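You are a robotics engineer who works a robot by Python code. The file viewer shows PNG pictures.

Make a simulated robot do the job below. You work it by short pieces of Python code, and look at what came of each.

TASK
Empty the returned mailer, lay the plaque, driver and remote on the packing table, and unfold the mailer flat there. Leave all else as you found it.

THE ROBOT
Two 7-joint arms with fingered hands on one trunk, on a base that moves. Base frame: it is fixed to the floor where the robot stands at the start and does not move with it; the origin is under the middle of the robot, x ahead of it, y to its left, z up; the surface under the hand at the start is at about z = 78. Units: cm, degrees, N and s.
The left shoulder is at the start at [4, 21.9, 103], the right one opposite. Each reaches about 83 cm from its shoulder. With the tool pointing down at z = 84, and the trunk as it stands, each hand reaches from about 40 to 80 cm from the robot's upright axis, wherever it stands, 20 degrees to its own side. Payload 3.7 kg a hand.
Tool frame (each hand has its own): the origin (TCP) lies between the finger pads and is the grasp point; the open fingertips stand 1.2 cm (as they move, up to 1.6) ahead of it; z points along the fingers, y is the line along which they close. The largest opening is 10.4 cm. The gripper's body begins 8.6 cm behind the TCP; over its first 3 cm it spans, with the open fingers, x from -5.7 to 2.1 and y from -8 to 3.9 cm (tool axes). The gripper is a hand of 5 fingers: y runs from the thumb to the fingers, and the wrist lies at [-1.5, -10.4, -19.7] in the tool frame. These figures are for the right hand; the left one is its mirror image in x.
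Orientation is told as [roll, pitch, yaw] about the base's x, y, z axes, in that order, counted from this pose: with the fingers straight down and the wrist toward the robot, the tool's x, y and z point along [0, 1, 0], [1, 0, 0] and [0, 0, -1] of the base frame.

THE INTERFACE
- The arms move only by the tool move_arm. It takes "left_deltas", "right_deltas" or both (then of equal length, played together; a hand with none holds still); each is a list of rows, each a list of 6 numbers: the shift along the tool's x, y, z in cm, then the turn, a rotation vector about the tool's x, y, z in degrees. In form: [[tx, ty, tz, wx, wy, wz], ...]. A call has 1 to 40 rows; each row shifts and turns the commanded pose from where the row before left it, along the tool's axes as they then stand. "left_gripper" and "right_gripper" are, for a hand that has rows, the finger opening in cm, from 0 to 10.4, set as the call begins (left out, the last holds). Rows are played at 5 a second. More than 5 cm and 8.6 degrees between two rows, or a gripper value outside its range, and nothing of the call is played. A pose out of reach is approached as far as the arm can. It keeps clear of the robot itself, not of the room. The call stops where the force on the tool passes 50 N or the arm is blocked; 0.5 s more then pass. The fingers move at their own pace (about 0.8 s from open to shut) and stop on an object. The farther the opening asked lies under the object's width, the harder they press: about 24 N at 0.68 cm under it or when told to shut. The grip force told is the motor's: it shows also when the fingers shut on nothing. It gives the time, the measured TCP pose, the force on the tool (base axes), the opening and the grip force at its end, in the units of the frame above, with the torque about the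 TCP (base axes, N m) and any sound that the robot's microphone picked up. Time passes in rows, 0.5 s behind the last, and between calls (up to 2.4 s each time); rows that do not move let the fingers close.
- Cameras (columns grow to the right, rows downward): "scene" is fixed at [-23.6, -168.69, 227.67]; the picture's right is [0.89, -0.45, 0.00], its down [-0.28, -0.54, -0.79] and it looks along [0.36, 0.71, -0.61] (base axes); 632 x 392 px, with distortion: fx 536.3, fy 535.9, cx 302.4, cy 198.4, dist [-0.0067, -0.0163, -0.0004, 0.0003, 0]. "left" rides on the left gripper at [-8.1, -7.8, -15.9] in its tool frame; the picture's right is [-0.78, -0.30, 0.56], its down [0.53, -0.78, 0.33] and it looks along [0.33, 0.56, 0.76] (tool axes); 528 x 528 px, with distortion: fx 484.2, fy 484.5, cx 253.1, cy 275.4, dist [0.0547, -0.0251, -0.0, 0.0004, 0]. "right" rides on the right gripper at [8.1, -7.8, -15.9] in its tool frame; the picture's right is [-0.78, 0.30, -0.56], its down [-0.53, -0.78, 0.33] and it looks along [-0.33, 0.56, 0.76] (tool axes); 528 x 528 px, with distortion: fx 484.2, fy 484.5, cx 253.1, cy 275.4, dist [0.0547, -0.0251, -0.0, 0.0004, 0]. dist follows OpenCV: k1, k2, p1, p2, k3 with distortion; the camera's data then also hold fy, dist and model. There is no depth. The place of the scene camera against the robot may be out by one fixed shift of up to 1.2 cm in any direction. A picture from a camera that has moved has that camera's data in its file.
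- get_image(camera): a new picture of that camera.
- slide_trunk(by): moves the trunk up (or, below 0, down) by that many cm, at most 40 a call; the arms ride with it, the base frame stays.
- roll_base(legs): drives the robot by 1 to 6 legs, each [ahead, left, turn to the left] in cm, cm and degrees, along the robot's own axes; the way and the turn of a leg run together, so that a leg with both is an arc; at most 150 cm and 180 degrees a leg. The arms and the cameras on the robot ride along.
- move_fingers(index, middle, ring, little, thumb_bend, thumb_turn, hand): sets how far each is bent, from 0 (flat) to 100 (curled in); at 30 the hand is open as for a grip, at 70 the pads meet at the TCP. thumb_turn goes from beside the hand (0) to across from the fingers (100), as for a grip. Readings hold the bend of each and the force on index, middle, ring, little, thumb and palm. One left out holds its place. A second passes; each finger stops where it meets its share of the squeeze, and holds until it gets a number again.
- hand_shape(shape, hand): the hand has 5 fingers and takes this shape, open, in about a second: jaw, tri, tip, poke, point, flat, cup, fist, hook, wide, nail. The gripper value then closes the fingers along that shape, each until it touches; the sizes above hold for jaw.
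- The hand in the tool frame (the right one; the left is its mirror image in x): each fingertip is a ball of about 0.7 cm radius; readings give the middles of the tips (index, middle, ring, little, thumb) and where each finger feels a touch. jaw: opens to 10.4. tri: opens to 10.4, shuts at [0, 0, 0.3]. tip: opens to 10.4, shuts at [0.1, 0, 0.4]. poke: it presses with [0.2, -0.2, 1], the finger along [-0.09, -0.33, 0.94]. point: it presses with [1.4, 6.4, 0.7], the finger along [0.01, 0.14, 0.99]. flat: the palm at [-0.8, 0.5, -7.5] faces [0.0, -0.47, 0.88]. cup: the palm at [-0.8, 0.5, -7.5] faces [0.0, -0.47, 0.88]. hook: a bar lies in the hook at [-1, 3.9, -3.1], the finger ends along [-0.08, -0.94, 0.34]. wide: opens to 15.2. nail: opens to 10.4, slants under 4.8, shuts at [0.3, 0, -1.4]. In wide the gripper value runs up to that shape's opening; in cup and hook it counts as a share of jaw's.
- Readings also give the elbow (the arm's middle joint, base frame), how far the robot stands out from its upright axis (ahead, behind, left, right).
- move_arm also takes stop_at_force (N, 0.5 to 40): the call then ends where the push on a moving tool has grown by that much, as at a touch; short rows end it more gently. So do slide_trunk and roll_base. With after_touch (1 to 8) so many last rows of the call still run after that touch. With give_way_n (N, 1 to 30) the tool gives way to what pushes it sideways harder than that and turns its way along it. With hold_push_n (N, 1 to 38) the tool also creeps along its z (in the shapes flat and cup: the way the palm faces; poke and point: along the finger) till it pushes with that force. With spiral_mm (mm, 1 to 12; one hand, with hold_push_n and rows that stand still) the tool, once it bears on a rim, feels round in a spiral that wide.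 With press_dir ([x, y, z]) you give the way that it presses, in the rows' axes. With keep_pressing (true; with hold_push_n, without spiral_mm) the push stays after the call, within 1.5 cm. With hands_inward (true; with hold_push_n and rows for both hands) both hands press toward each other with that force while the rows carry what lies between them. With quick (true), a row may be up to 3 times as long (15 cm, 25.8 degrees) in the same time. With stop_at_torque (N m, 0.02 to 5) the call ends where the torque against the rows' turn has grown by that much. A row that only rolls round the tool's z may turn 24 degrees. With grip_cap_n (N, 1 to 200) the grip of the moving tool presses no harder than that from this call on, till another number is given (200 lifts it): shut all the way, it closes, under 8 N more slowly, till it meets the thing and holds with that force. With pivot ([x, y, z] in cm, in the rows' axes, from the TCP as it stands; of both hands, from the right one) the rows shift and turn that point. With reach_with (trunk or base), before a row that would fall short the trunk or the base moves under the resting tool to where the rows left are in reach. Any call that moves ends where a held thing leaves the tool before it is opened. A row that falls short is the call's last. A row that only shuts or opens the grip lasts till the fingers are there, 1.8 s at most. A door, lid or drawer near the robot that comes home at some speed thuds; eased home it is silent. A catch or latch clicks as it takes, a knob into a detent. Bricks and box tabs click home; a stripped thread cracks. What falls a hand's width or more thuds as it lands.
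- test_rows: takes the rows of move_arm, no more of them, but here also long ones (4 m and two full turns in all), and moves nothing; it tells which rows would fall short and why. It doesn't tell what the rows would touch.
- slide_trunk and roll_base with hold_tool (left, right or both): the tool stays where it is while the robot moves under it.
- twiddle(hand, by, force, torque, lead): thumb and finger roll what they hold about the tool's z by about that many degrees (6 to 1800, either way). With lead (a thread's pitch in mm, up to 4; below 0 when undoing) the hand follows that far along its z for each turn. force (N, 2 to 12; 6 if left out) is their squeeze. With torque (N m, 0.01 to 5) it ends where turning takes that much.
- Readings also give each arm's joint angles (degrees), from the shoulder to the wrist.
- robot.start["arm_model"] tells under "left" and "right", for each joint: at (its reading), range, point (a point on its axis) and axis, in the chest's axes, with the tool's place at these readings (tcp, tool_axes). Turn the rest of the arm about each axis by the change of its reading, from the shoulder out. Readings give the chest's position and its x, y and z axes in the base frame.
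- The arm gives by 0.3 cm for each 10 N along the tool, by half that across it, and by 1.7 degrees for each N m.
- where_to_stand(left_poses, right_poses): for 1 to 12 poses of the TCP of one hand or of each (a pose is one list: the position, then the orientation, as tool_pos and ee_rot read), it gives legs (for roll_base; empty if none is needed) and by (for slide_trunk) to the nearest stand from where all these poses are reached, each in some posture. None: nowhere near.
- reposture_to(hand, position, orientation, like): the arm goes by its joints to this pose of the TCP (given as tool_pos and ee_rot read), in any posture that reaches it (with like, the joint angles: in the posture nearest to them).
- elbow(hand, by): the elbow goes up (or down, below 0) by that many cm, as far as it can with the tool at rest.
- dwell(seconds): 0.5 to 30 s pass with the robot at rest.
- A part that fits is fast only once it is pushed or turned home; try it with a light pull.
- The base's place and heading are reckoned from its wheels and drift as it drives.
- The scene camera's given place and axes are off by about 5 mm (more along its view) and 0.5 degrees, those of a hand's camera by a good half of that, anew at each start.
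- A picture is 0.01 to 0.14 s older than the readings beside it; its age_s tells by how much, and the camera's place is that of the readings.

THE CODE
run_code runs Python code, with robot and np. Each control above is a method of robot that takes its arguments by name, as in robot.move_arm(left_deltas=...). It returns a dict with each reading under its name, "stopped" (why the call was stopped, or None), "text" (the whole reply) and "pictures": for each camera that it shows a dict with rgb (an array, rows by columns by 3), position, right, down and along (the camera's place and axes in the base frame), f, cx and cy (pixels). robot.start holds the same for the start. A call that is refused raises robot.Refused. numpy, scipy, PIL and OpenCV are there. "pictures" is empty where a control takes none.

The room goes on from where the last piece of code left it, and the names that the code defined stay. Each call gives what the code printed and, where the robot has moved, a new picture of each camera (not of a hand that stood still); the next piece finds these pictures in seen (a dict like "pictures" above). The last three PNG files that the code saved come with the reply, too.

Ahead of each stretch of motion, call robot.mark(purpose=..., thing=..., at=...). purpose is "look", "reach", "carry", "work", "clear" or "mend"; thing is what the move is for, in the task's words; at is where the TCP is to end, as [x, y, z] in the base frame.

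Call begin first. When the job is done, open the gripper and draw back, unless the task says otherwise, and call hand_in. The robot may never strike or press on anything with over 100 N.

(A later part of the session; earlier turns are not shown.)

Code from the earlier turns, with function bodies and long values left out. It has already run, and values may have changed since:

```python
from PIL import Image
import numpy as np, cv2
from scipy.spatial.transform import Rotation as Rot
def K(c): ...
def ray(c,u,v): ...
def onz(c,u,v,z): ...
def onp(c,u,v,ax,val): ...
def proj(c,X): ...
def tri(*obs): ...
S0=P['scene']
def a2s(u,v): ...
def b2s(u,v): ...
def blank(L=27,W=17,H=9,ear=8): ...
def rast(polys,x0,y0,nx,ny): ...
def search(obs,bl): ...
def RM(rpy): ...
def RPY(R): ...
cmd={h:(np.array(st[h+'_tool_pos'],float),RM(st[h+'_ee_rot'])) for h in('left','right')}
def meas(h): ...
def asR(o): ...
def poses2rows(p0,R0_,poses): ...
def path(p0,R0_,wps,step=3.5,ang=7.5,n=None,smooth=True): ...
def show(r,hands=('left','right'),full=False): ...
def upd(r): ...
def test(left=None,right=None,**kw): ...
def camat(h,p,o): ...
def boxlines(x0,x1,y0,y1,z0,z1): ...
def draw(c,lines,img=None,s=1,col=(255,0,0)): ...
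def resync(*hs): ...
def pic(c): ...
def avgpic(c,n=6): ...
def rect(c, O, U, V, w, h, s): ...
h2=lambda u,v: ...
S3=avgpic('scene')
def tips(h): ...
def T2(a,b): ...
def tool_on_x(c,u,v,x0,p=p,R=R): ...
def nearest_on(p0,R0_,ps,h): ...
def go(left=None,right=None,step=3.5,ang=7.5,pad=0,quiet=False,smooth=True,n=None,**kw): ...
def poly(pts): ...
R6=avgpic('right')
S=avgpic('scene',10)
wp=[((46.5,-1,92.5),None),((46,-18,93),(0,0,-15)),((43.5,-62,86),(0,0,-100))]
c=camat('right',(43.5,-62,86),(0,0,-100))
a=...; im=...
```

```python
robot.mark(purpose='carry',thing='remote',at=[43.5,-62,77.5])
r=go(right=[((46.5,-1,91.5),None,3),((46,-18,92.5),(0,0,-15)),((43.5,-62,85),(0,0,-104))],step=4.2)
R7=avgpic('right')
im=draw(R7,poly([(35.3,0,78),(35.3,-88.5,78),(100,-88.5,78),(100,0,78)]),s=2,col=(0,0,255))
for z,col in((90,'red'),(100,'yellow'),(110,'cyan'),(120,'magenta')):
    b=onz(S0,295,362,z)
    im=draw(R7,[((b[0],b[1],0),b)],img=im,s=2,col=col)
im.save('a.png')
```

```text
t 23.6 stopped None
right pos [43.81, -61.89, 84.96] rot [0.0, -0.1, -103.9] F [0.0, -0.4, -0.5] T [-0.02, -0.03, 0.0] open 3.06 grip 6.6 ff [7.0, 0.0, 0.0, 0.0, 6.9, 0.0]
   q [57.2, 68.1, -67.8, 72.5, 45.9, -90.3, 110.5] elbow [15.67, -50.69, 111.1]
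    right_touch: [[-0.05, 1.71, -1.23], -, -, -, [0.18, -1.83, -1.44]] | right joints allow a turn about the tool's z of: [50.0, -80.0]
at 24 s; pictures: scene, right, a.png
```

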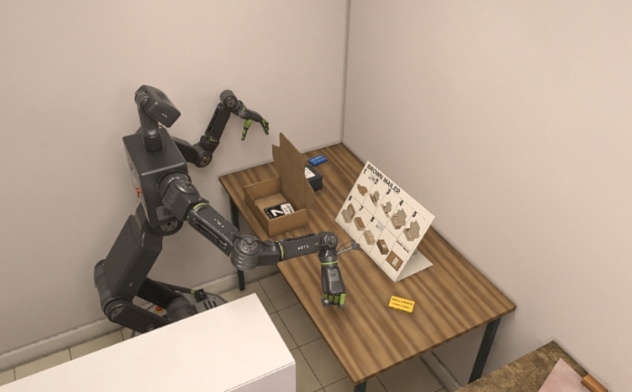

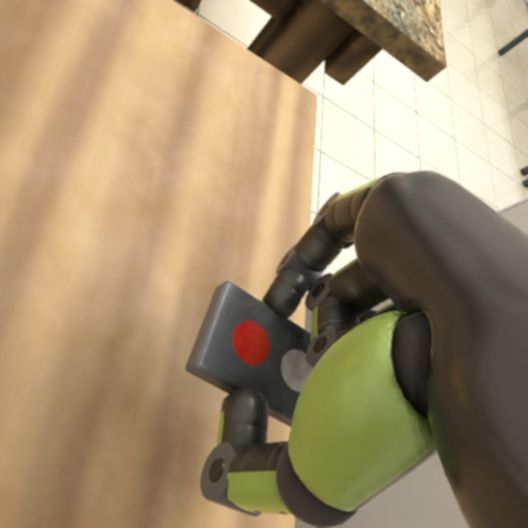

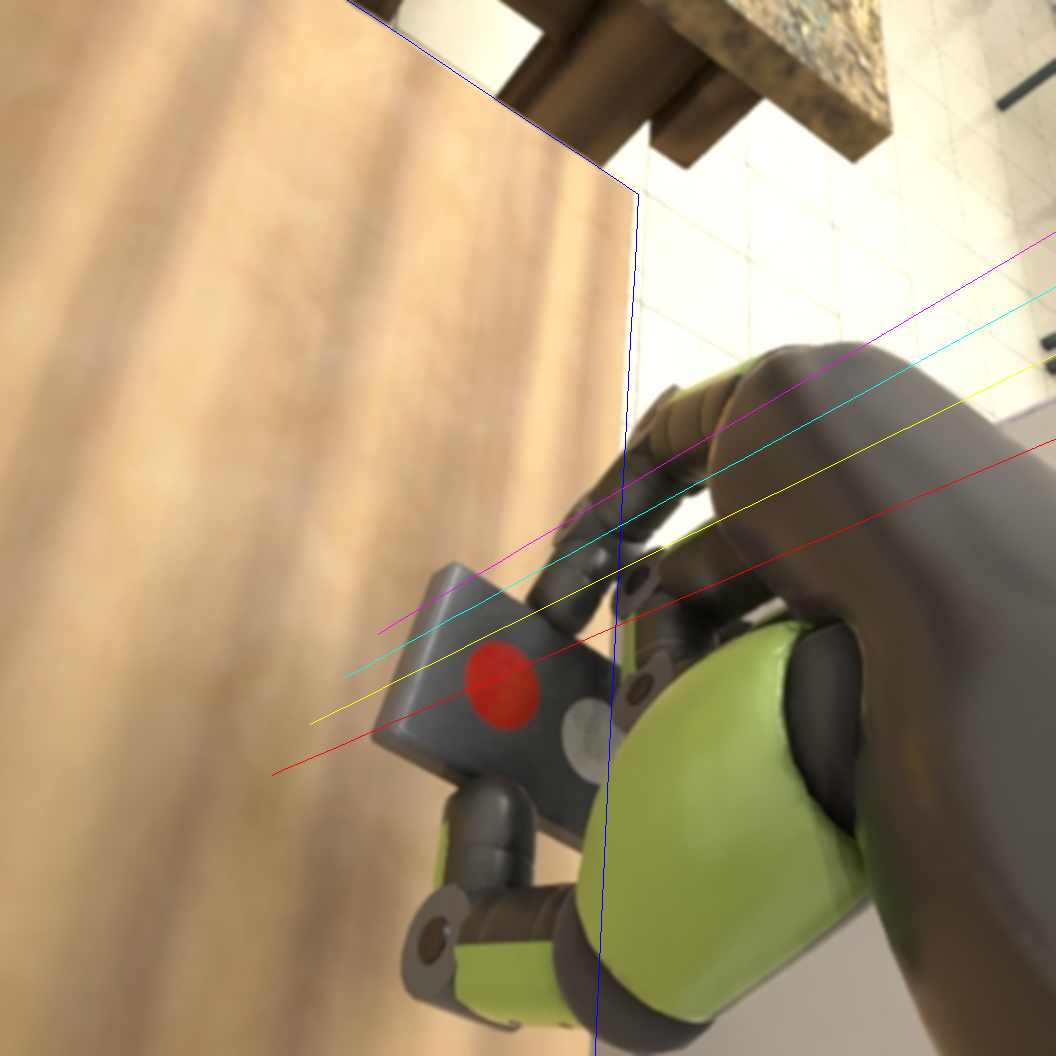

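```python
r=go(right=[((43.5,-62,79),(0,0,-96))],step=2.5,quiet=True)
r=go(right=[((43.5,-62,76.8),None)],step=0.35,stop_at_force=2.5)
print(tips('right'),cmd['right'][0])
```

```text
t 26.5 stopped stopped in row 7 (right hand): the force on the tool changed by as much as was asked; the commanded pose now lies on the row's line, as far along as the tool got
right pos [43.81, -61.93, 77.4] rot [0.2, 0.0, -95.9] F [-0.3, -0.8, -0.4] T [-0.06, 0.01, -0.05] open 3.08 grip 7.1 ff [8.2, 0.0, 0.1, 0.1, 8.0, 0.1]
   q [49.3, 64.8, -69.3, 67.3, 43.0, -76.6, 109.0] elbow [15.91, -49.77, 108.67]
    right_touch: [[0.05, 1.81, -1.15], -, -, -, [0.08, -1.8, -1.37]] | right joints allow a turn about the tool's z of: [40.0, -70.0] | stopped in row 7 (right hand): the force on the tool changed by as much as was asked; the commanded pose now lies on the row's line, as far along as the tool got
[[ 43.7  -64.15  78.76]
 [ 42.93 -61.69  83.32]
 [ 41.37 -61.25  83.97]
 [ 40.17 -61.    84.44]
 [ 44.24 -59.65  78.9 ]] [ 43.5 -62.   77.4]
at 26 s; pictures: scene, right
```

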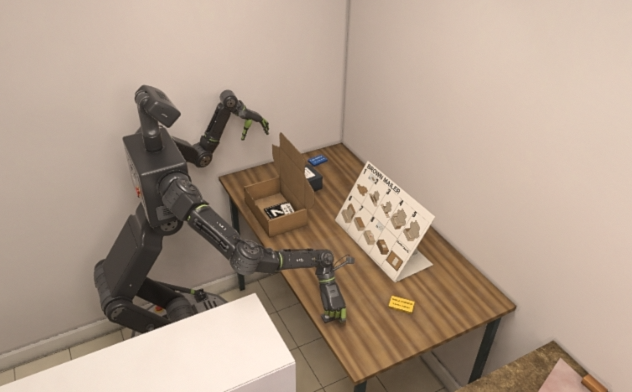

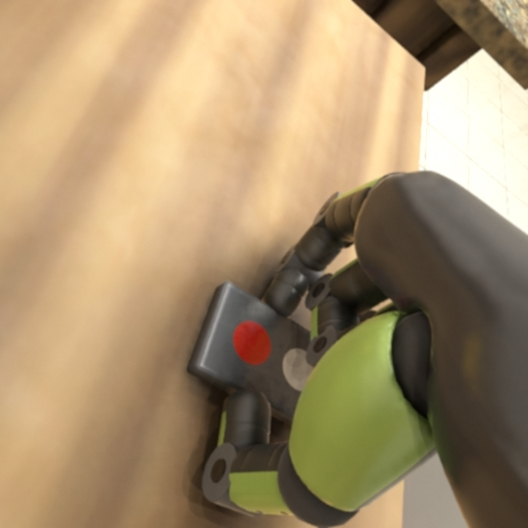

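```python
robot.mark(purpose='clear',thing='remote',at=[43.5,-62,86])
r=go(right=[((43.5,-62,77.45),None)],right_gripper=4.5,pad=2,quiet=True)
r=go(right=[((43.5,-62,81),None,2),((44,-56,87),(0,0,-82))],step=3.5,quiet=True)
robot.mark(purpose='reach',thing='plaque and driver',at=[47.8,-3.4,80.5])
r=robot.hand_shape(shape='tri',hand='right');upd(r);print(r['right_fingertips'])
r=go(right=[((46,-22,93),(0,0,-15)),((47.6,-3.4,92),(0,0,0))],step=4.5,right_gripper=1.5,grip_cap_n=200)
print(r['right_fingertips'])
R8=avgpic('right');Image.fromarray(R8['rgb']).resize((1056,1056),Image.BICUBIC).save('a.png')
```

```text
[[0.83, 5.37, 0.35], [-0.93, 5.32, 0.59], [-2.42, -0.69, -5.65], [-3.58, -0.94, -6.16], [0.14, -5.79, 0.24]]
t 33.9 stopped None
right pos [47.32, -3.36, 92.19] rot [-0.4, 0.1, 0.0] F [-0.5, -0.6, 0.7] T [0.02, 0.02, -0.01] open 1.38 grip 0.1 ff [0.1, 0.0, 0.0, 0.1, 0.0, 0.0]
   q [67.7, 24.6, -76.4, 112.3, 35.4, -95.2, 78.2] elbow [31.94, -33.34, 107.0]
    right joints allow a turn about the tool's z of: [100.0, -230.0]
[[0.86, 1.35, 0.38], [-0.91, 1.36, 0.44], [-2.54, -0.76, -5.53], [-3.72, -0.88, -6.16], [-0.01, -1.61, 0.34]]
at 34 s; pictures: scene, right, a.png
```

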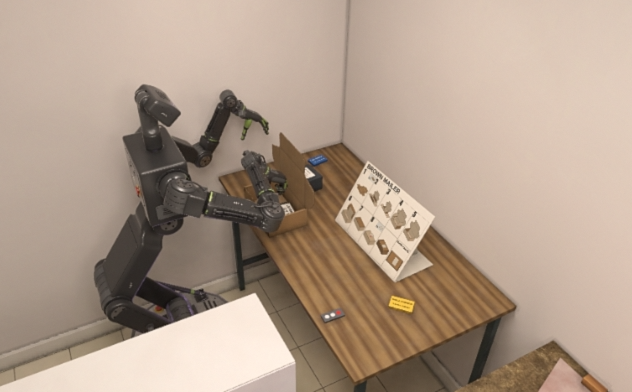

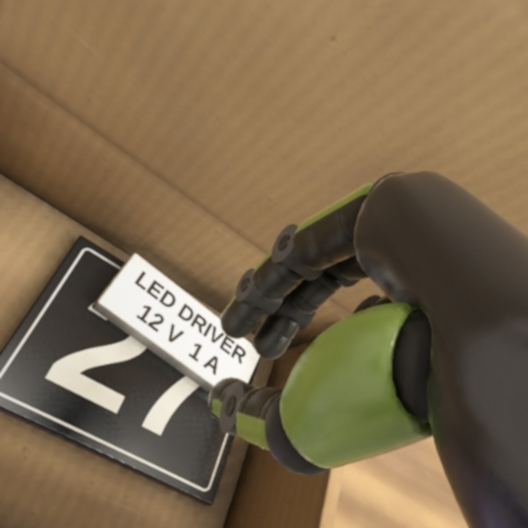

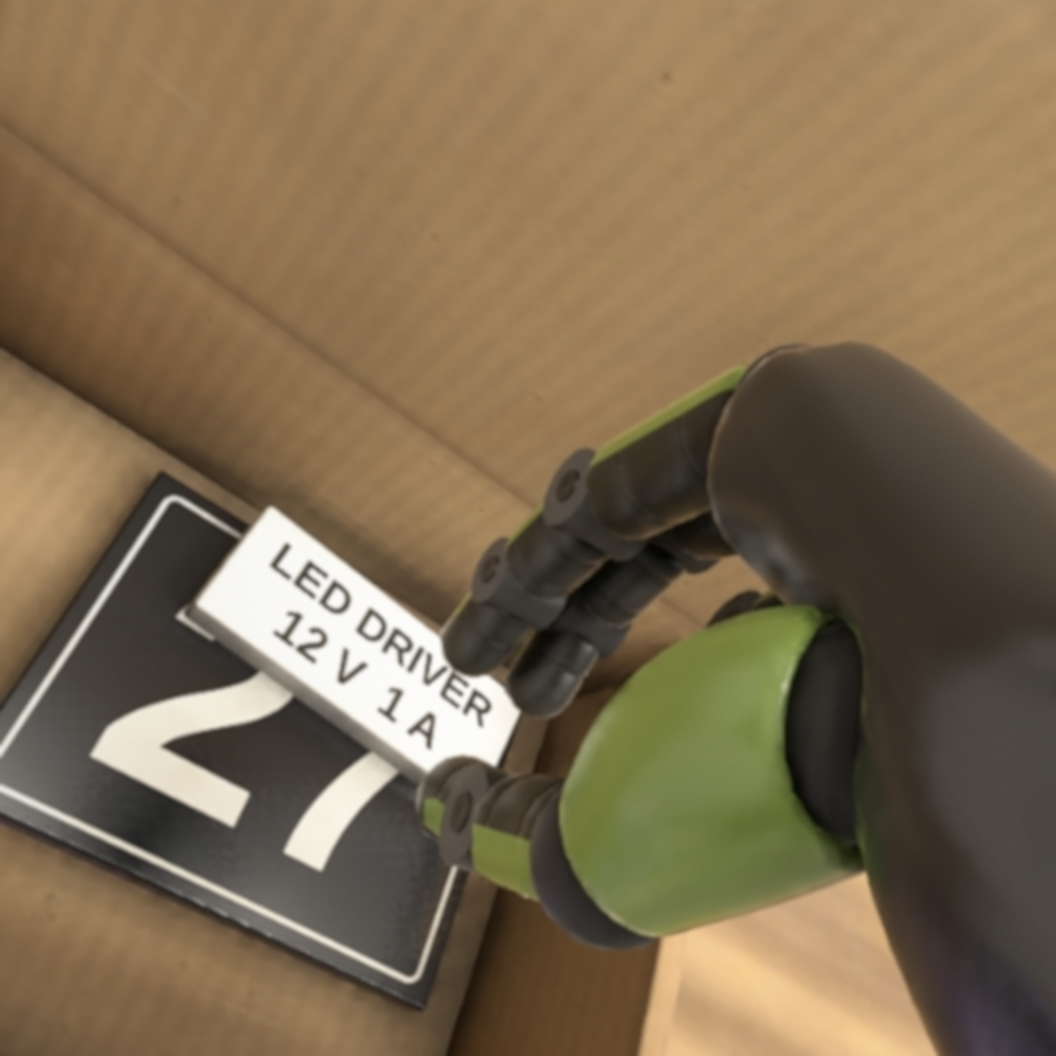

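```python
print([onz(R8,*h2(*q),80.7) for q in[(270,507),(193,603),(520,712)]],[onz(R8,*h2(*q),79.3) for q in[(161,472),(424,1004)]],onz(R8,0,174,78.3))
r=go(right=[((47.5,-3.3,81.6),None)],step=3.5,quiet=True)
r=go(right=[((47.5,-3.3,79.6),None)],step=0.3,stop_at_force=4)
robot.mark(purpose='work',thing='plaque and driver',at=[45.4,-3.0,80.3])
c=cmd['right'][0].copy()
r=go(right=[(c+[-2.0,0.2,0],None)],step=0.4,hold_push_n=7)
R9=avgpic('right');Image.fromarray(R9['rgb']).resize((1056,1056),Image.BICUBIC).save('a.png')
```

```text
[array([55.75,  0.98, 80.7 ]), array([51.61,  1.52, 80.7 ]), array([54.27, -9.97, 80.7 ])] [array([55.49,  4.24, 79.3 ]), array([ 44.79, -10.74,  79.3 ])] [56.72 10.04 78.3 ]
t 37.4 stopped stopped in row 6 (right hand): the force on the tool changed by as much as was asked; the commanded pose now lies on the row's line, as far along as the tool got
right pos [47.49, -3.21, 80.47] rot [0.0, -0.1, -0.1] F [-1.1, 0.2, 0.1] T [0.01, 0.02, -0.01] open 1.38 grip 0.1 ff [0.1, 0.0, 0.1, 0.0, 0.8, 0.0]
   q [57.5, 24.0, -84.7, 103.3, 22.7, -82.0, 81.4] elbow [29.48, -33.04, 101.95]
    right_touch: [-, -, -, -, [0.43, -1.95, 1.32]] | right joints allow a turn about the tool's z of: [110.0, -210.0] | stopped in row 6 (right hand): the force on the tool changed by as much as was asked; the commanded pose now lies on the row's line, as far along as the tool got
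t 39.1 stopped None
right pos [45.88, -3.06, 80.58] rot [0.0, -0.5, -0.2] F [2.4, -0.6, 7.2] T [0.05, -0.11, -0.02] open 1.56 grip 0.1 ff [6.0, 0.6, 0.0, 0.0, 0.0, 0.0]
   q [56.1, 24.4, -85.2, 106.7, 20.4, -84.3, 83.3] elbow [28.6, -32.99, 101.57]
    right_touch: [[0.73, 1.56, 1.2], [-1.24, 1.18, 1.19], -, -, -] | right joints allow a turn about the tool's z of: [100.0, -220.0]
at 39 s; pictures: scene, right, a.png
```

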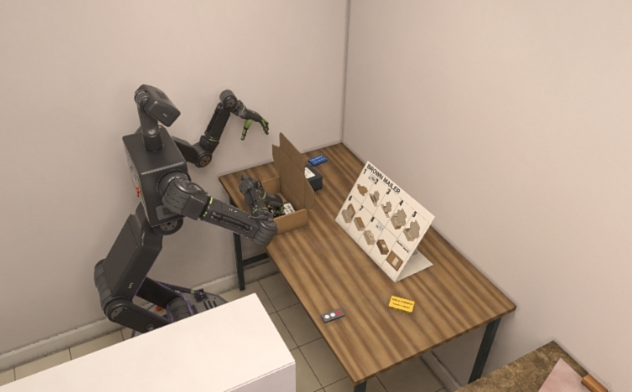

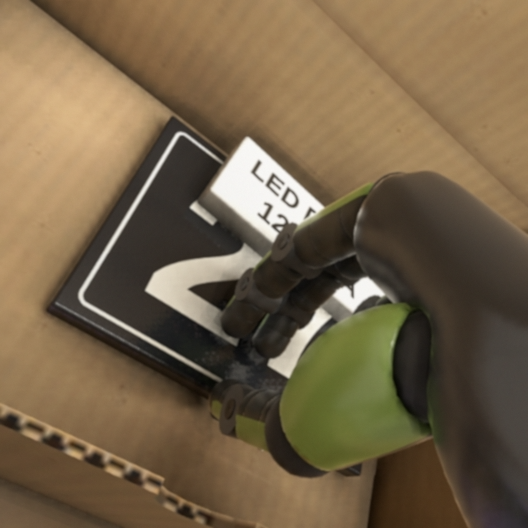

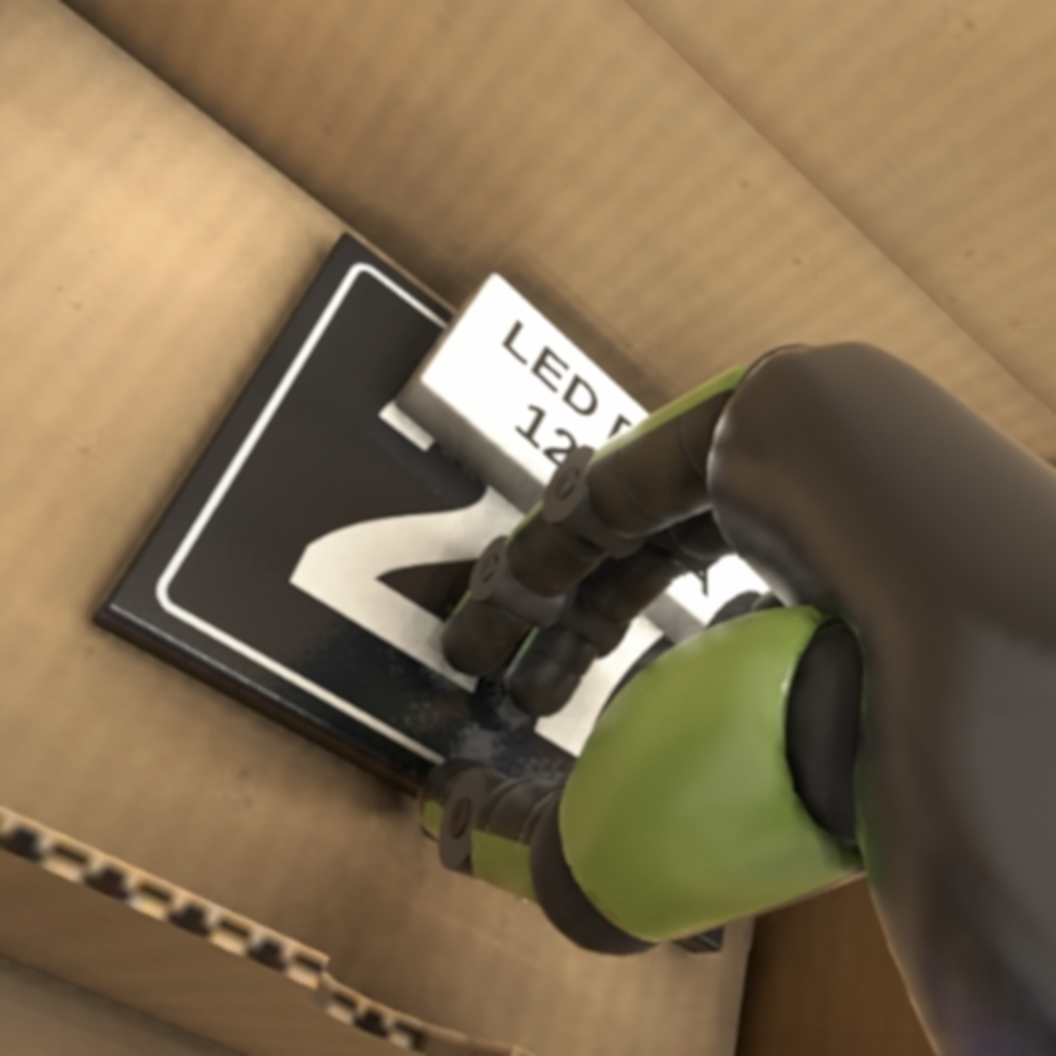

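```python
print([onz(R9,*h2(*q),80.7) for q in[(495,273),(420,378)]],[onz(R9,*h2(*q),79.3) for q in[(347,234),(105,605)]],onz(R9,*h2(62,0),78.3),onz(R9,*h2(0,808),87))
r=robot.dwell(seconds=0.5);upd(r);show(r,('right',))
```

```text
[array([55.94,  1.08, 80.7 ]), array([51.79,  1.58, 80.7 ])] [array([55.35,  4.34, 79.3 ]), array([44.47,  4.38, 79.3 ])] [56.66 11.96 78.3 ] [39.44  4.54 87.  ]
t 39.6 stopped None
right pos [45.87, -3.06, 80.58] rot [0.0, -0.6, -0.2] F [1.6, 0.2, 7.9] T [0.07, -0.15, -0.06] open 1.55 grip 0.1 ff [6.6, 0.1, 0.0, 0.0, 0.0, 0.1]
   q [56.0, 24.5, -85.2, 106.7, 20.4, -84.2, 83.4] elbow [28.6, -32.99, 101.57]
    right_touch: [[0.77, 1.54, 1.21], -, -, -, -]
at 40 s; pictures: scene
```

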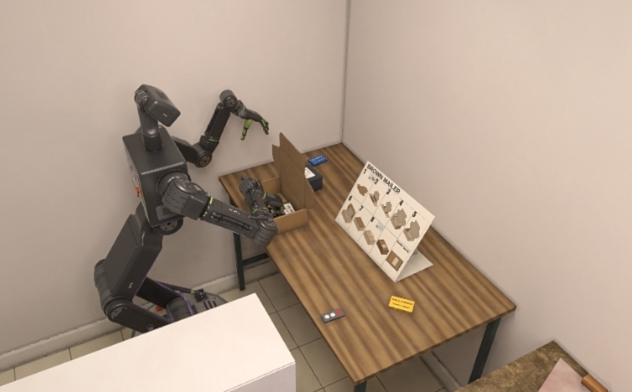

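```python
c,R=cmd['right']
r=go(right=[(c+[-1.0,0.0,0],Rot.from_euler('y',5,degrees=True).as_matrix()@R)],step=0.25,hold_push_n=10)
R9=avgpic('right');Image.fromarray(R9['rgb']).resize((1056,1056),Image.BICUBIC).save('a.png')
```

```text
t 40.9 stopped None
right pos [44.91, -3.08, 80.64] rot [0.3, 3.6, 0.1] F [4.3, 0.7, 10.6] T [0.09, -0.22, -0.01] open 1.47 grip 0.1 ff [10.7, 0.1, 0.1, 0.0, 0.2, 0.1]
   q [56.4, 24.5, -83.6, 106.6, 25.6, -84.8, 81.3] elbow [28.97, -33.43, 101.83]
    right_touch: [[0.65, 1.71, 1.16], -, -, -, -] | right joints allow a turn about the tool's z of: [110.0, -220.0]
at 41 s; pictures: scene, right, a.png
```

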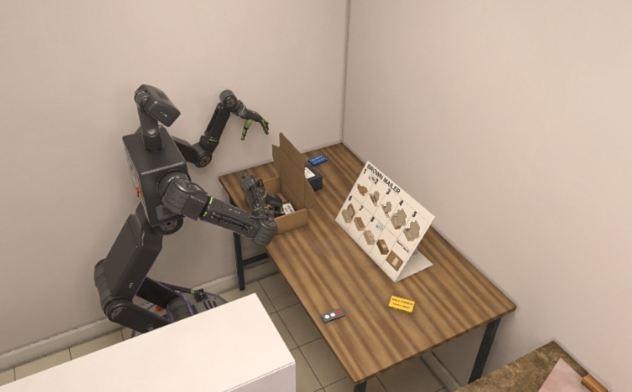

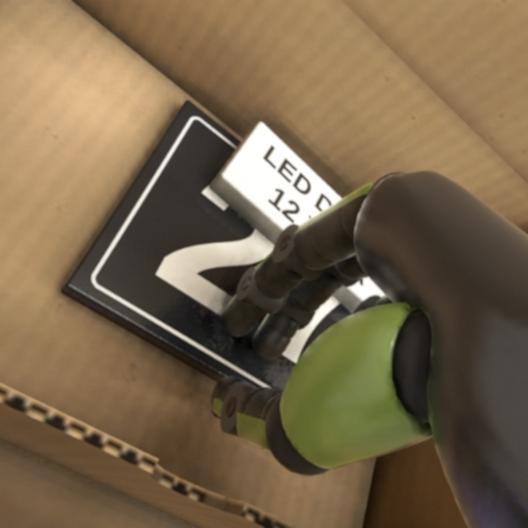

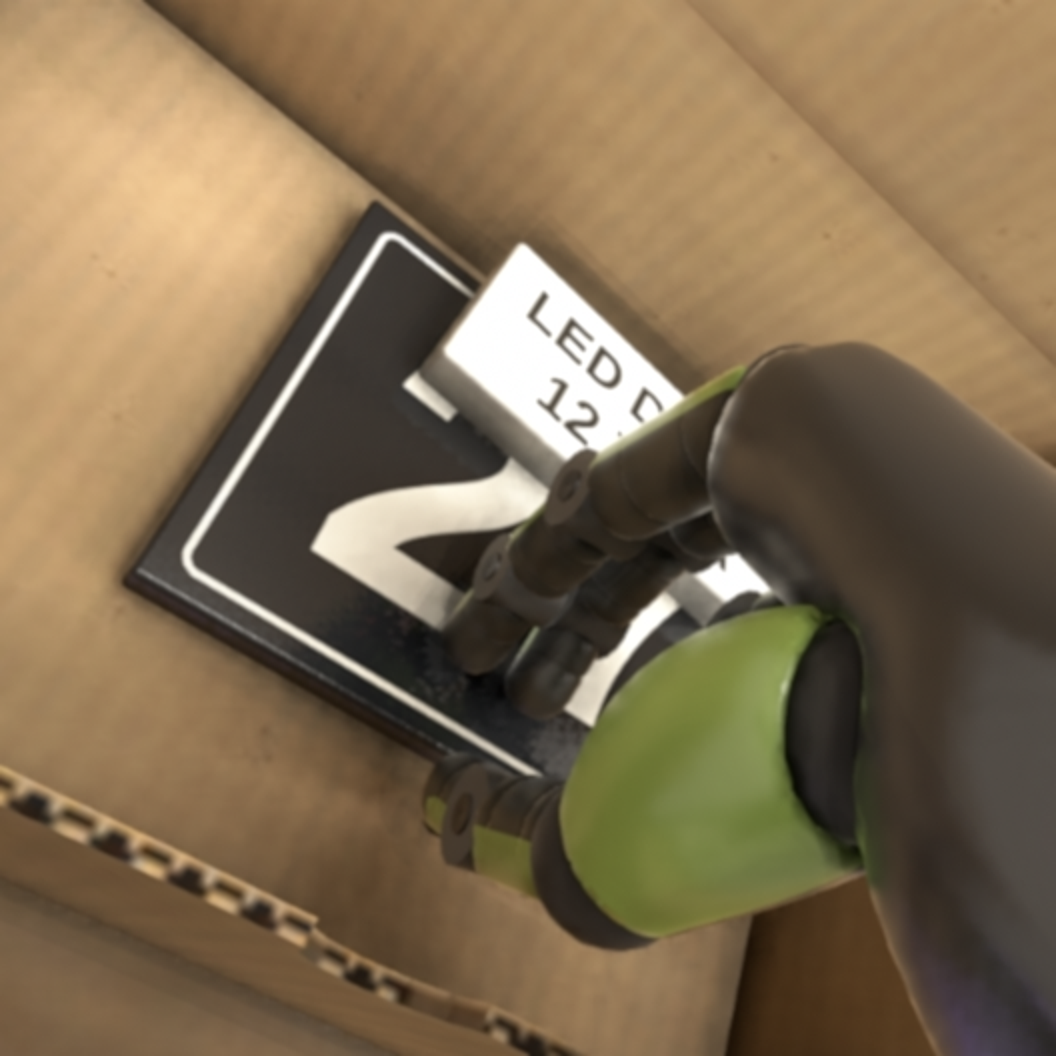

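```python
robot.mark(purpose='reach',thing='back edge of the plaque',at=[49.4,-5.2,79.6])
r=go(right=[((45.3,-3.2,82.2),None,1.5),((48.2,-5.2,84.5),(0,-3,0))],step=2.5,quiet=True)
r=robot.hand_shape(shape='point',hand='right');upd(r);show(r,('right',));print(r['right_fingertips'],tips('right'))
R10=avgpic('right');Image.fromarray(R10['rgb']).resize((1056,1056),Image.BICUBIC).save('a.png')
print(cmd['right'][0])
```

```text
t 43.6 stopped None
right pos [47.76, -5.25, 83.74] rot [-0.4, -1.5, 0.2] F [0.1, -0.2, 0.0] T [0.03, 0.02, 0.0] open 0.0 grip 0.0 ff [0.0, 0.1, 0.1, 0.0, 0.1, 0.0]
   q [58.9, 27.7, -82.0, 108.7, 23.8, -84.6, 79.4] elbow [28.87, -34.83, 103.15]
[[1.35, 6.38, -0.12], [-1.03, -0.78, -5.18], [-2.46, -1.13, -5.69], [-3.78, -1.13, -6.16], [1.81, 3.35, -2.68]] [[54.13 -3.88 84.02]
 [46.85 -6.25 88.9 ]
 [46.49 -7.67 89.42]
 [46.48 -8.99 89.89]
 [51.03 -3.41 86.49]]
[48.2 -5.2 84.5]
at 44 s; pictures: scene, right, a.png
```

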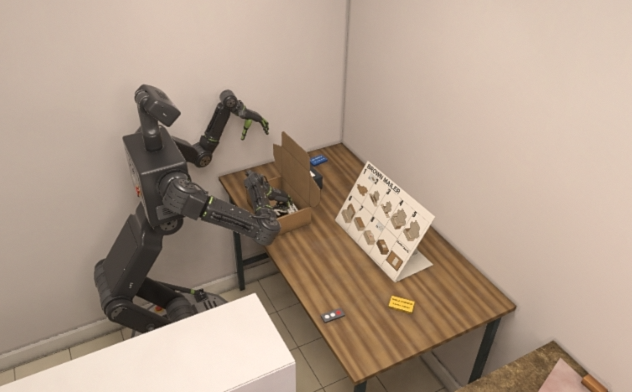

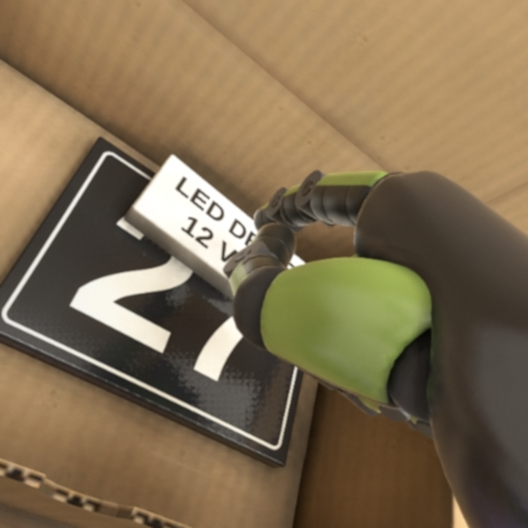

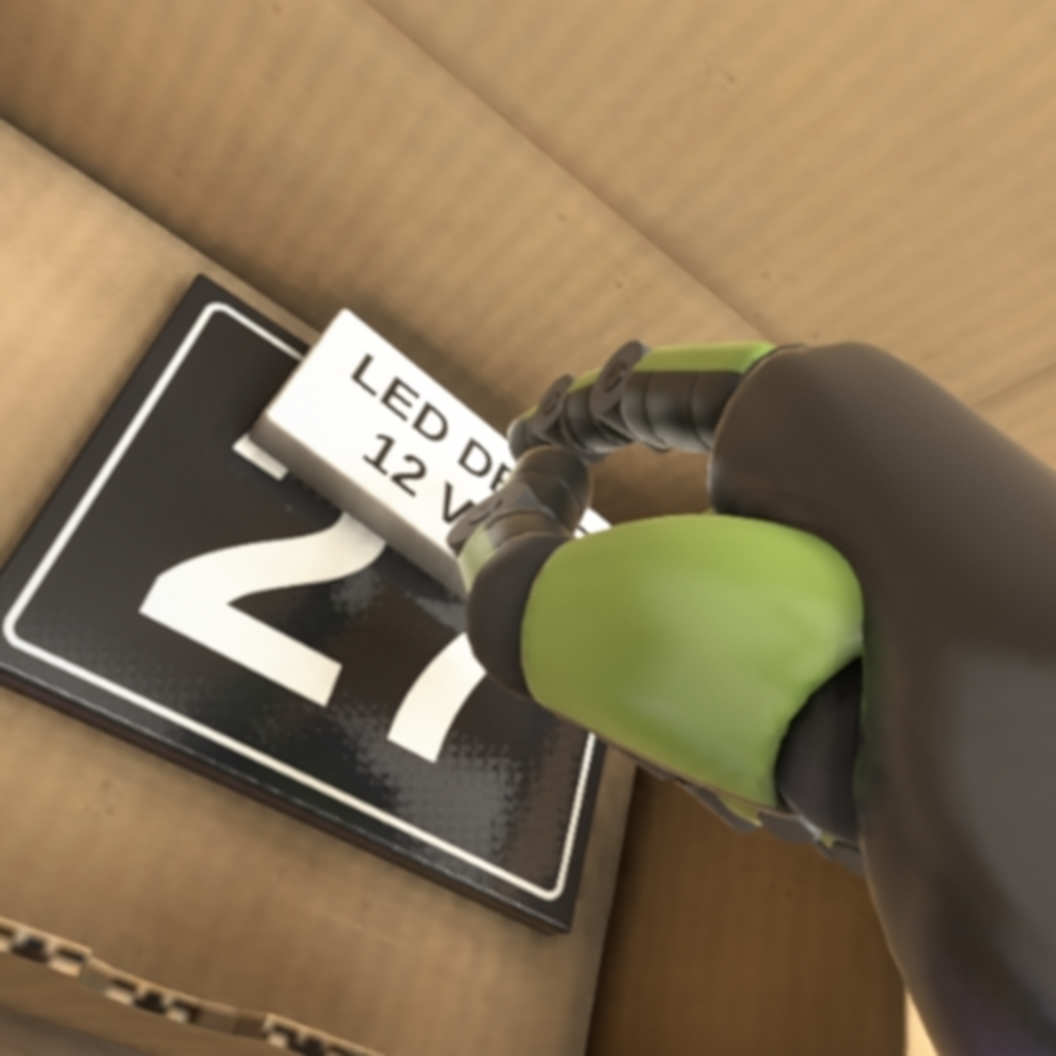

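```python
resync('right')
print('drv',[onz(R10,*h2(*q),80.7) for q in[(345,308),(266,411),(610,526)]],'plq',[onz(R10,*h2(*q),79.3) for q in[(202,273),(572,925)]])
print('floor back',onz(R10,*h2(0,117),78.3),onz(R10,*h2(200,255),78.3),'right',onz(R10,*h2(636,775),78.3),onz(R10,*h2(587,1056),78.3),'rim',onz(R10,*h2(0,917),87),onz(R10,*h2(385,1056),87),onz(R10,*h2(905,1000),87))
Sx=avgpic('scene')
Image.fromarray(np.hstack([S3['rgb'][120:245,235:335],Sx['rgb'][120:245,235:335]])).resize((1600,1000),Image.BICUBIC).save('a.png')
```

```text
drv [array([57.45,  1.23, 80.7 ]), array([53.34,  1.54, 80.7 ]), array([56.91, -8.14, 80.7 ])] plq [array([56.77,  4.46, 79.3 ]), array([ 46.8 , -11.15,  79.3 ])]
floor back [57.85 10.13 78.3 ] [58.09  4.83 78.3 ] right [ 51.9  -12.79  78.3 ] [ 44.52 -13.2   78.3 ] rim [41.11  1.58 87.  ] [41.39 -3.37 87.  ] [ 45.86 -13.35  87.  ]
at 44 s; pictures: a.png
```

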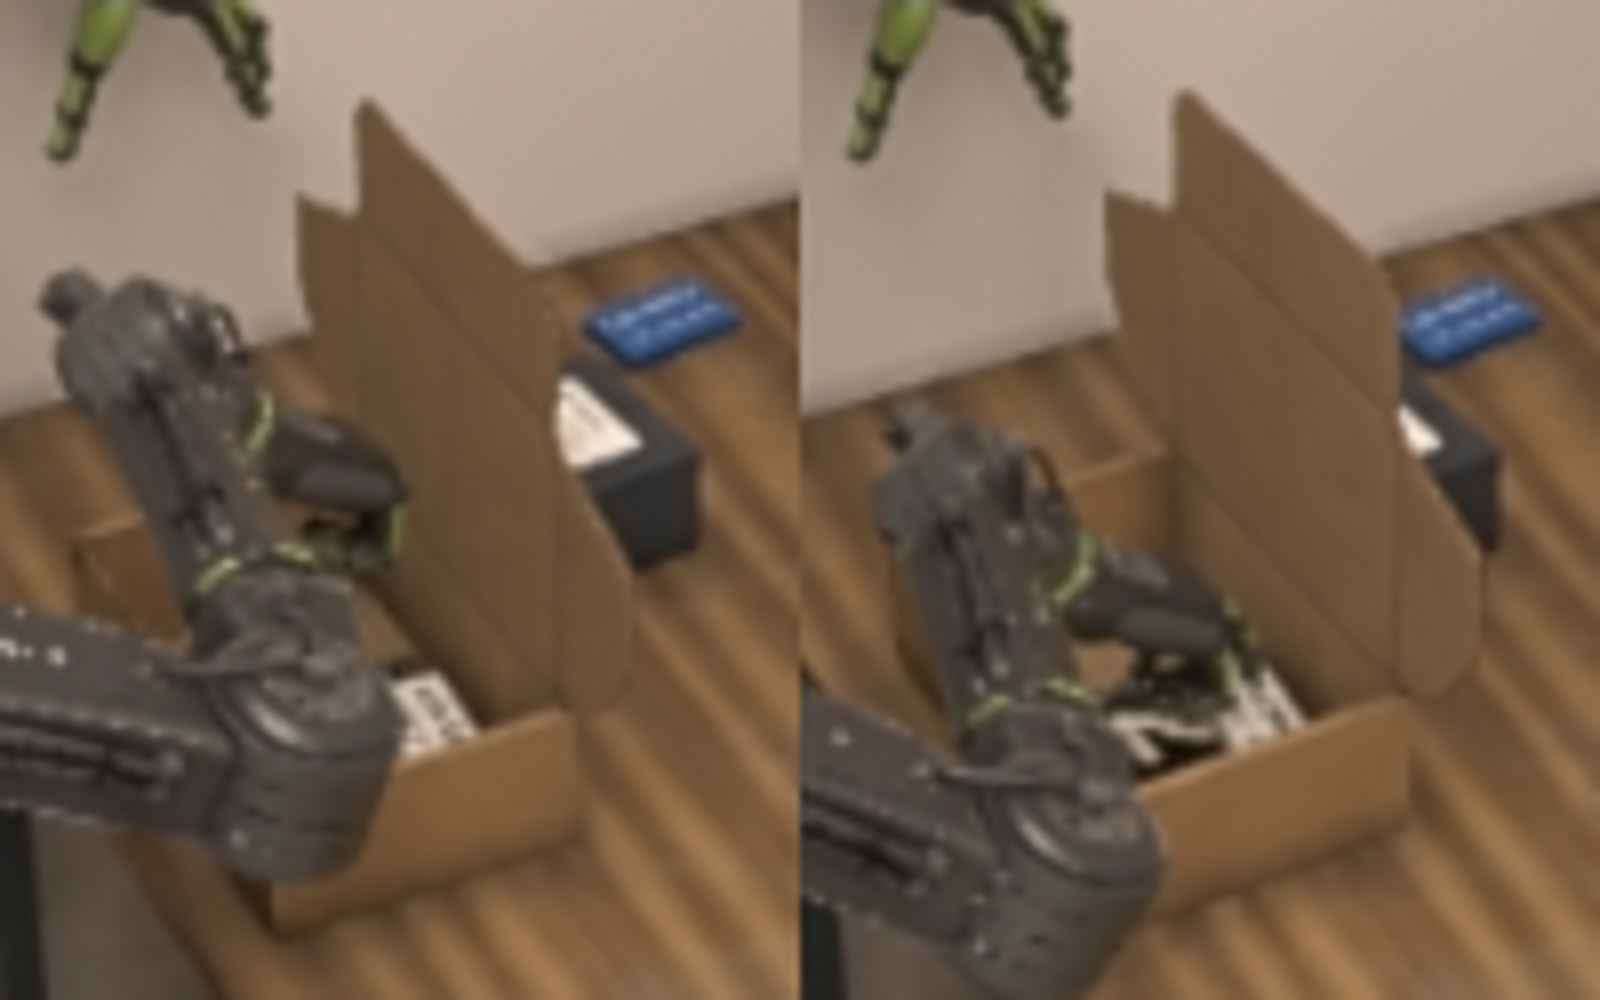

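```python
def tcp_for(pt,o,off): return np.array(pt,float)-asR(o)@np.array(off,float)
IDX=np.array([1.35,6.38,-0.12]);o=(0,-4,3)
r=go(right=[(tcp_for((57.7,-5.5,82.3),o,IDX),o)],step=2,quiet=True)
r=go(right=[(tcp_for((57.8,-5.5,79.2),o,IDX),o)],step=0.35,stop_at_force=2.5)
print(tips('right')[0])
R10=avgpic('right');Image.fromarray(R10['rgb']).resize((1056,1056),Image.BICUBIC).save('a.png')
```

```text
t 47.3 stopped stopped in row 9 (right hand): the force on the tool changed by as much as was asked; the commanded pose now lies on the row's line, as far along as the tool got
right pos [51.78, -7.18, 78.85] rot [-0.2, -4.0, 2.8] F [-1.0, -0.3, -0.4] T [-0.06, 0.06, 0.04] open 0.0 grip 0.0 ff [1.4, 0.0, 0.0, 0.7, 0.1, 0.0]
   q [56.0, 29.3, -83.7, 98.5, 19.2, -70.0, 75.8] elbow [27.68, -35.81, 102.33]
    right_touch: [[1.17, 6.91, 0.12], -, -, [-5.54, 1.94, -7.77], -] | right joints allow a turn about the tool's z of: [150.0, -50.0] | stopped in row 9 (right hand): the force on the tool changed by as much as was asked; the commanded pose now lies on the row's line, as far along as the tool got
[57.89 -5.45 79.33]
at 47 s; pictures: scene, right, a.png
```

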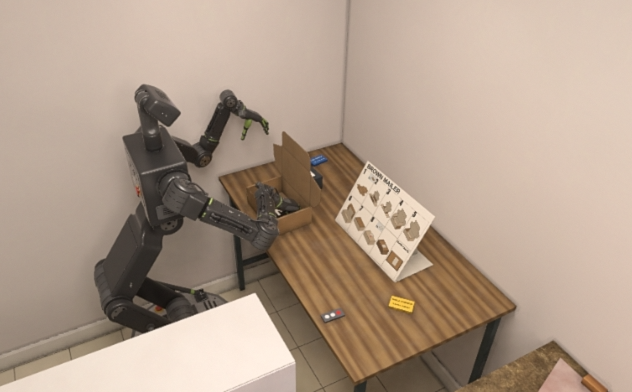

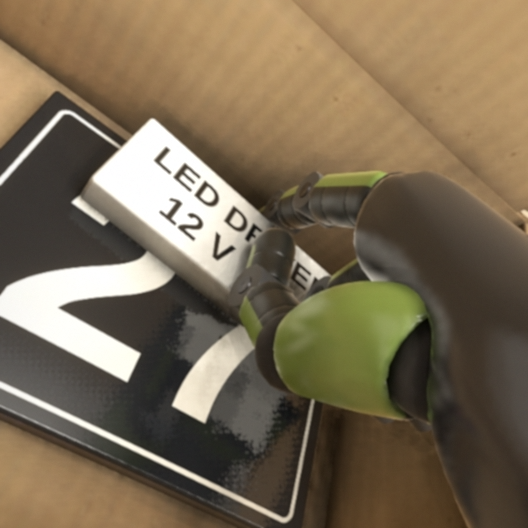

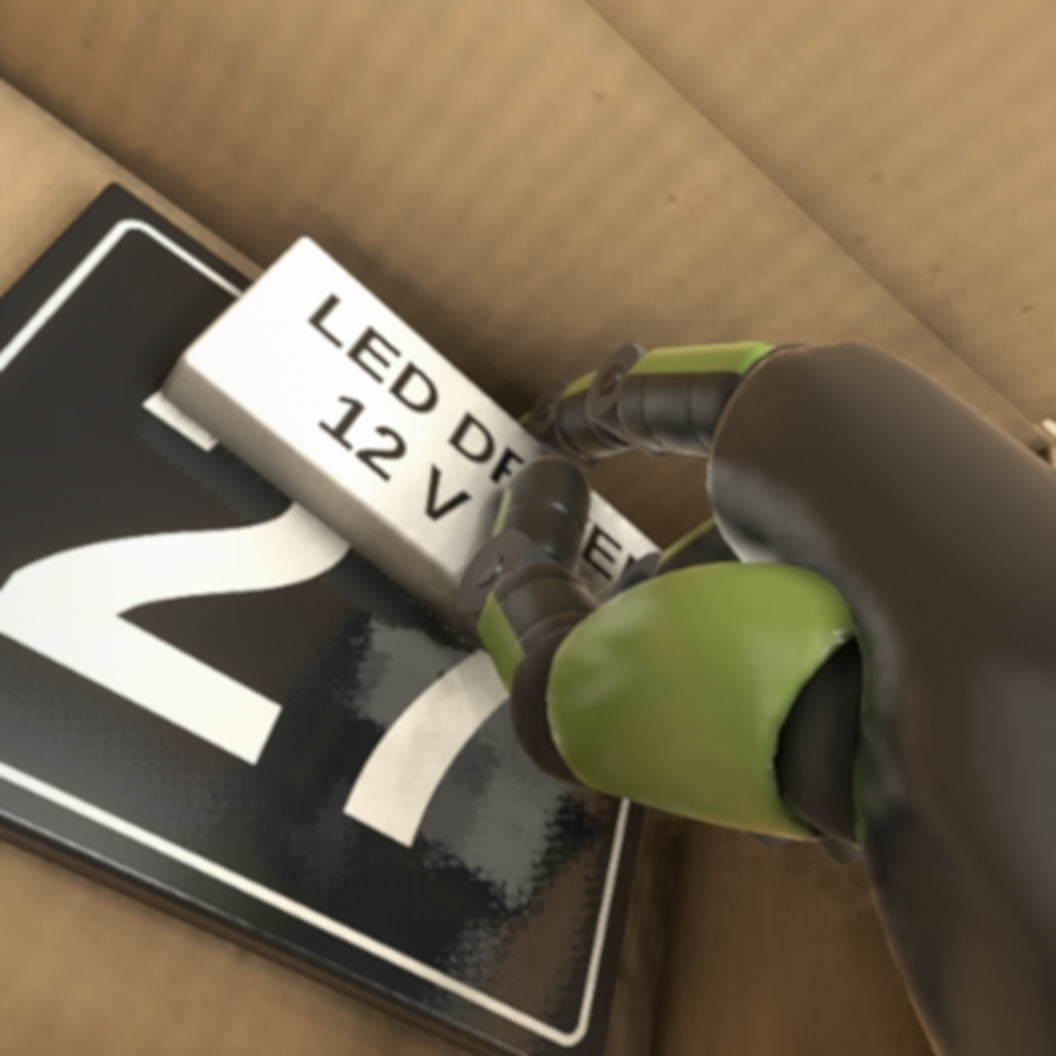

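```python
robot.mark(purpose='work',thing='plaque and driver',at=[49.4,-6.3,79])
c=cmd['right'][0].copy()
r=go(right=[(c+[-2.35,0.85,0.1],None)],step=0.5,stop_at_force=12)
print(tips('right')[0])
R10=avgpic('right');Image.fromarray(R10['rgb']).resize((1056,1056),Image.BICUBIC).save('a.png')
```

```text
t 49.0 stopped None
right pos [49.38, -6.27, 78.98] rot [0.3, -4.3, 2.6] F [1.1, -1.0, 1.5] T [0.02, -0.06, -0.04] open 9.61 grip 0.1 ff [1.2, 0.0, 0.0, 0.0, 0.1, 0.0]
   q [54.3, 29.5, -83.9, 103.0, 16.7, -73.5, 78.3] elbow [27.08, -36.14, 101.42]
    right_touch: [[1.36, 5.67, 0.17], -, -, -, -] | right joints allow a turn about the tool's z of: [120.0, -60.0]
[55.5  -4.56 79.5 ]
at 49 s; pictures: scene, right, a.png
```

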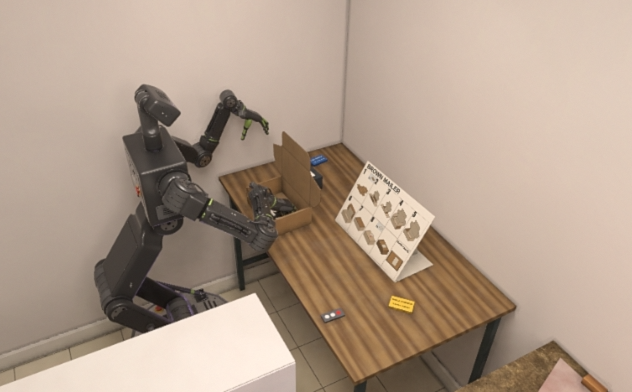

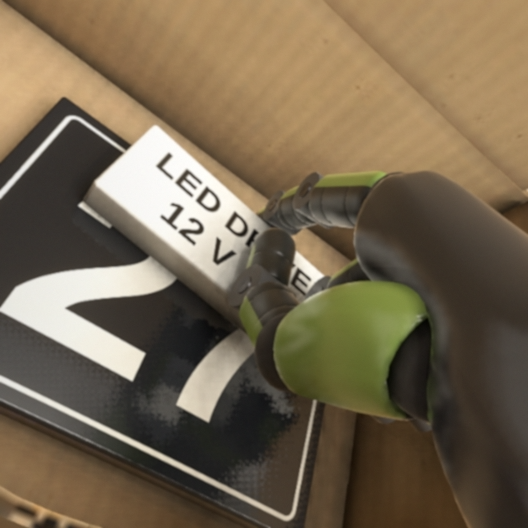

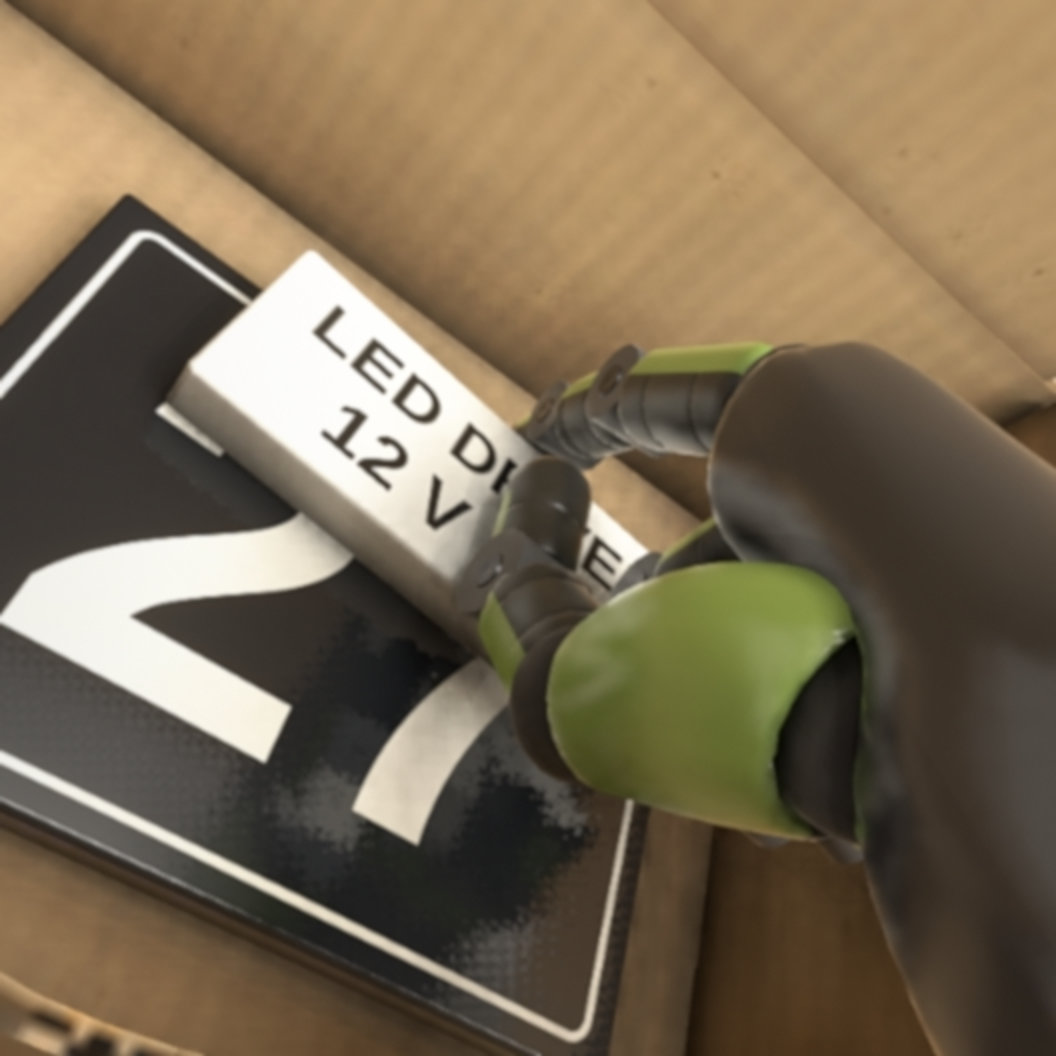

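```python
print('drv',[onz(R10,*h2(*q),80.7) for q in[(311,249),(189,366),(645,550)]],'plq',[onz(R10,*h2(*q),79.3) for q in[(128,194),(0,800),(540,1056)]])
print('floor back',onz(R10,*h2(5,0),78.3),onz(R10,*h2(520,390),78.3))
robot.mark(purpose='reach',thing='driver',at=[52.6,-3.3,80.7])
c=cmd['right'][0].copy()
r=go(right=[(c+[0.4,0,2.6],None,1.5),((46.3,-3.5,90.5),(0,-3,-3))],step=3.2,quiet=True)
r=robot.hand_shape(shape='tri',hand='right');upd(r);show(r,('right',))
R11=avgpic('right');Image.fromarray(R11['rgb']).resize((1056,1056),Image.BICUBIC).save('a.png')
```

```text
drv [array([55.39,  1.83, 80.7 ]), array([51.17,  2.21, 80.7 ]), array([54.55, -7.59, 80.7 ])] plq [array([54.87,  5.11, 79.3 ]), array([44.08,  0.59, 79.3 ]), array([44.53, -9.16, 79.3 ])]
floor back [58.09  9.51 78.3 ] [58.87 -4.16 78.3 ]
t 51.5 stopped None
right pos [46.61, -3.44, 90.57] rot [0.0, -3.3, -2.9] F [0.4, -0.4, -0.5] T [0.01, -0.02, 0.0] open 9.78 grip 0.1 ff [0.0, 0.1, 0.0, 0.0, 0.0, 0.1]
   q [63.2, 24.3, -77.4, 114.8, 27.3, -97.2, 82.0] elbow [30.64, -33.04, 105.2]
at 52 s; pictures: scene, right, a.png
```

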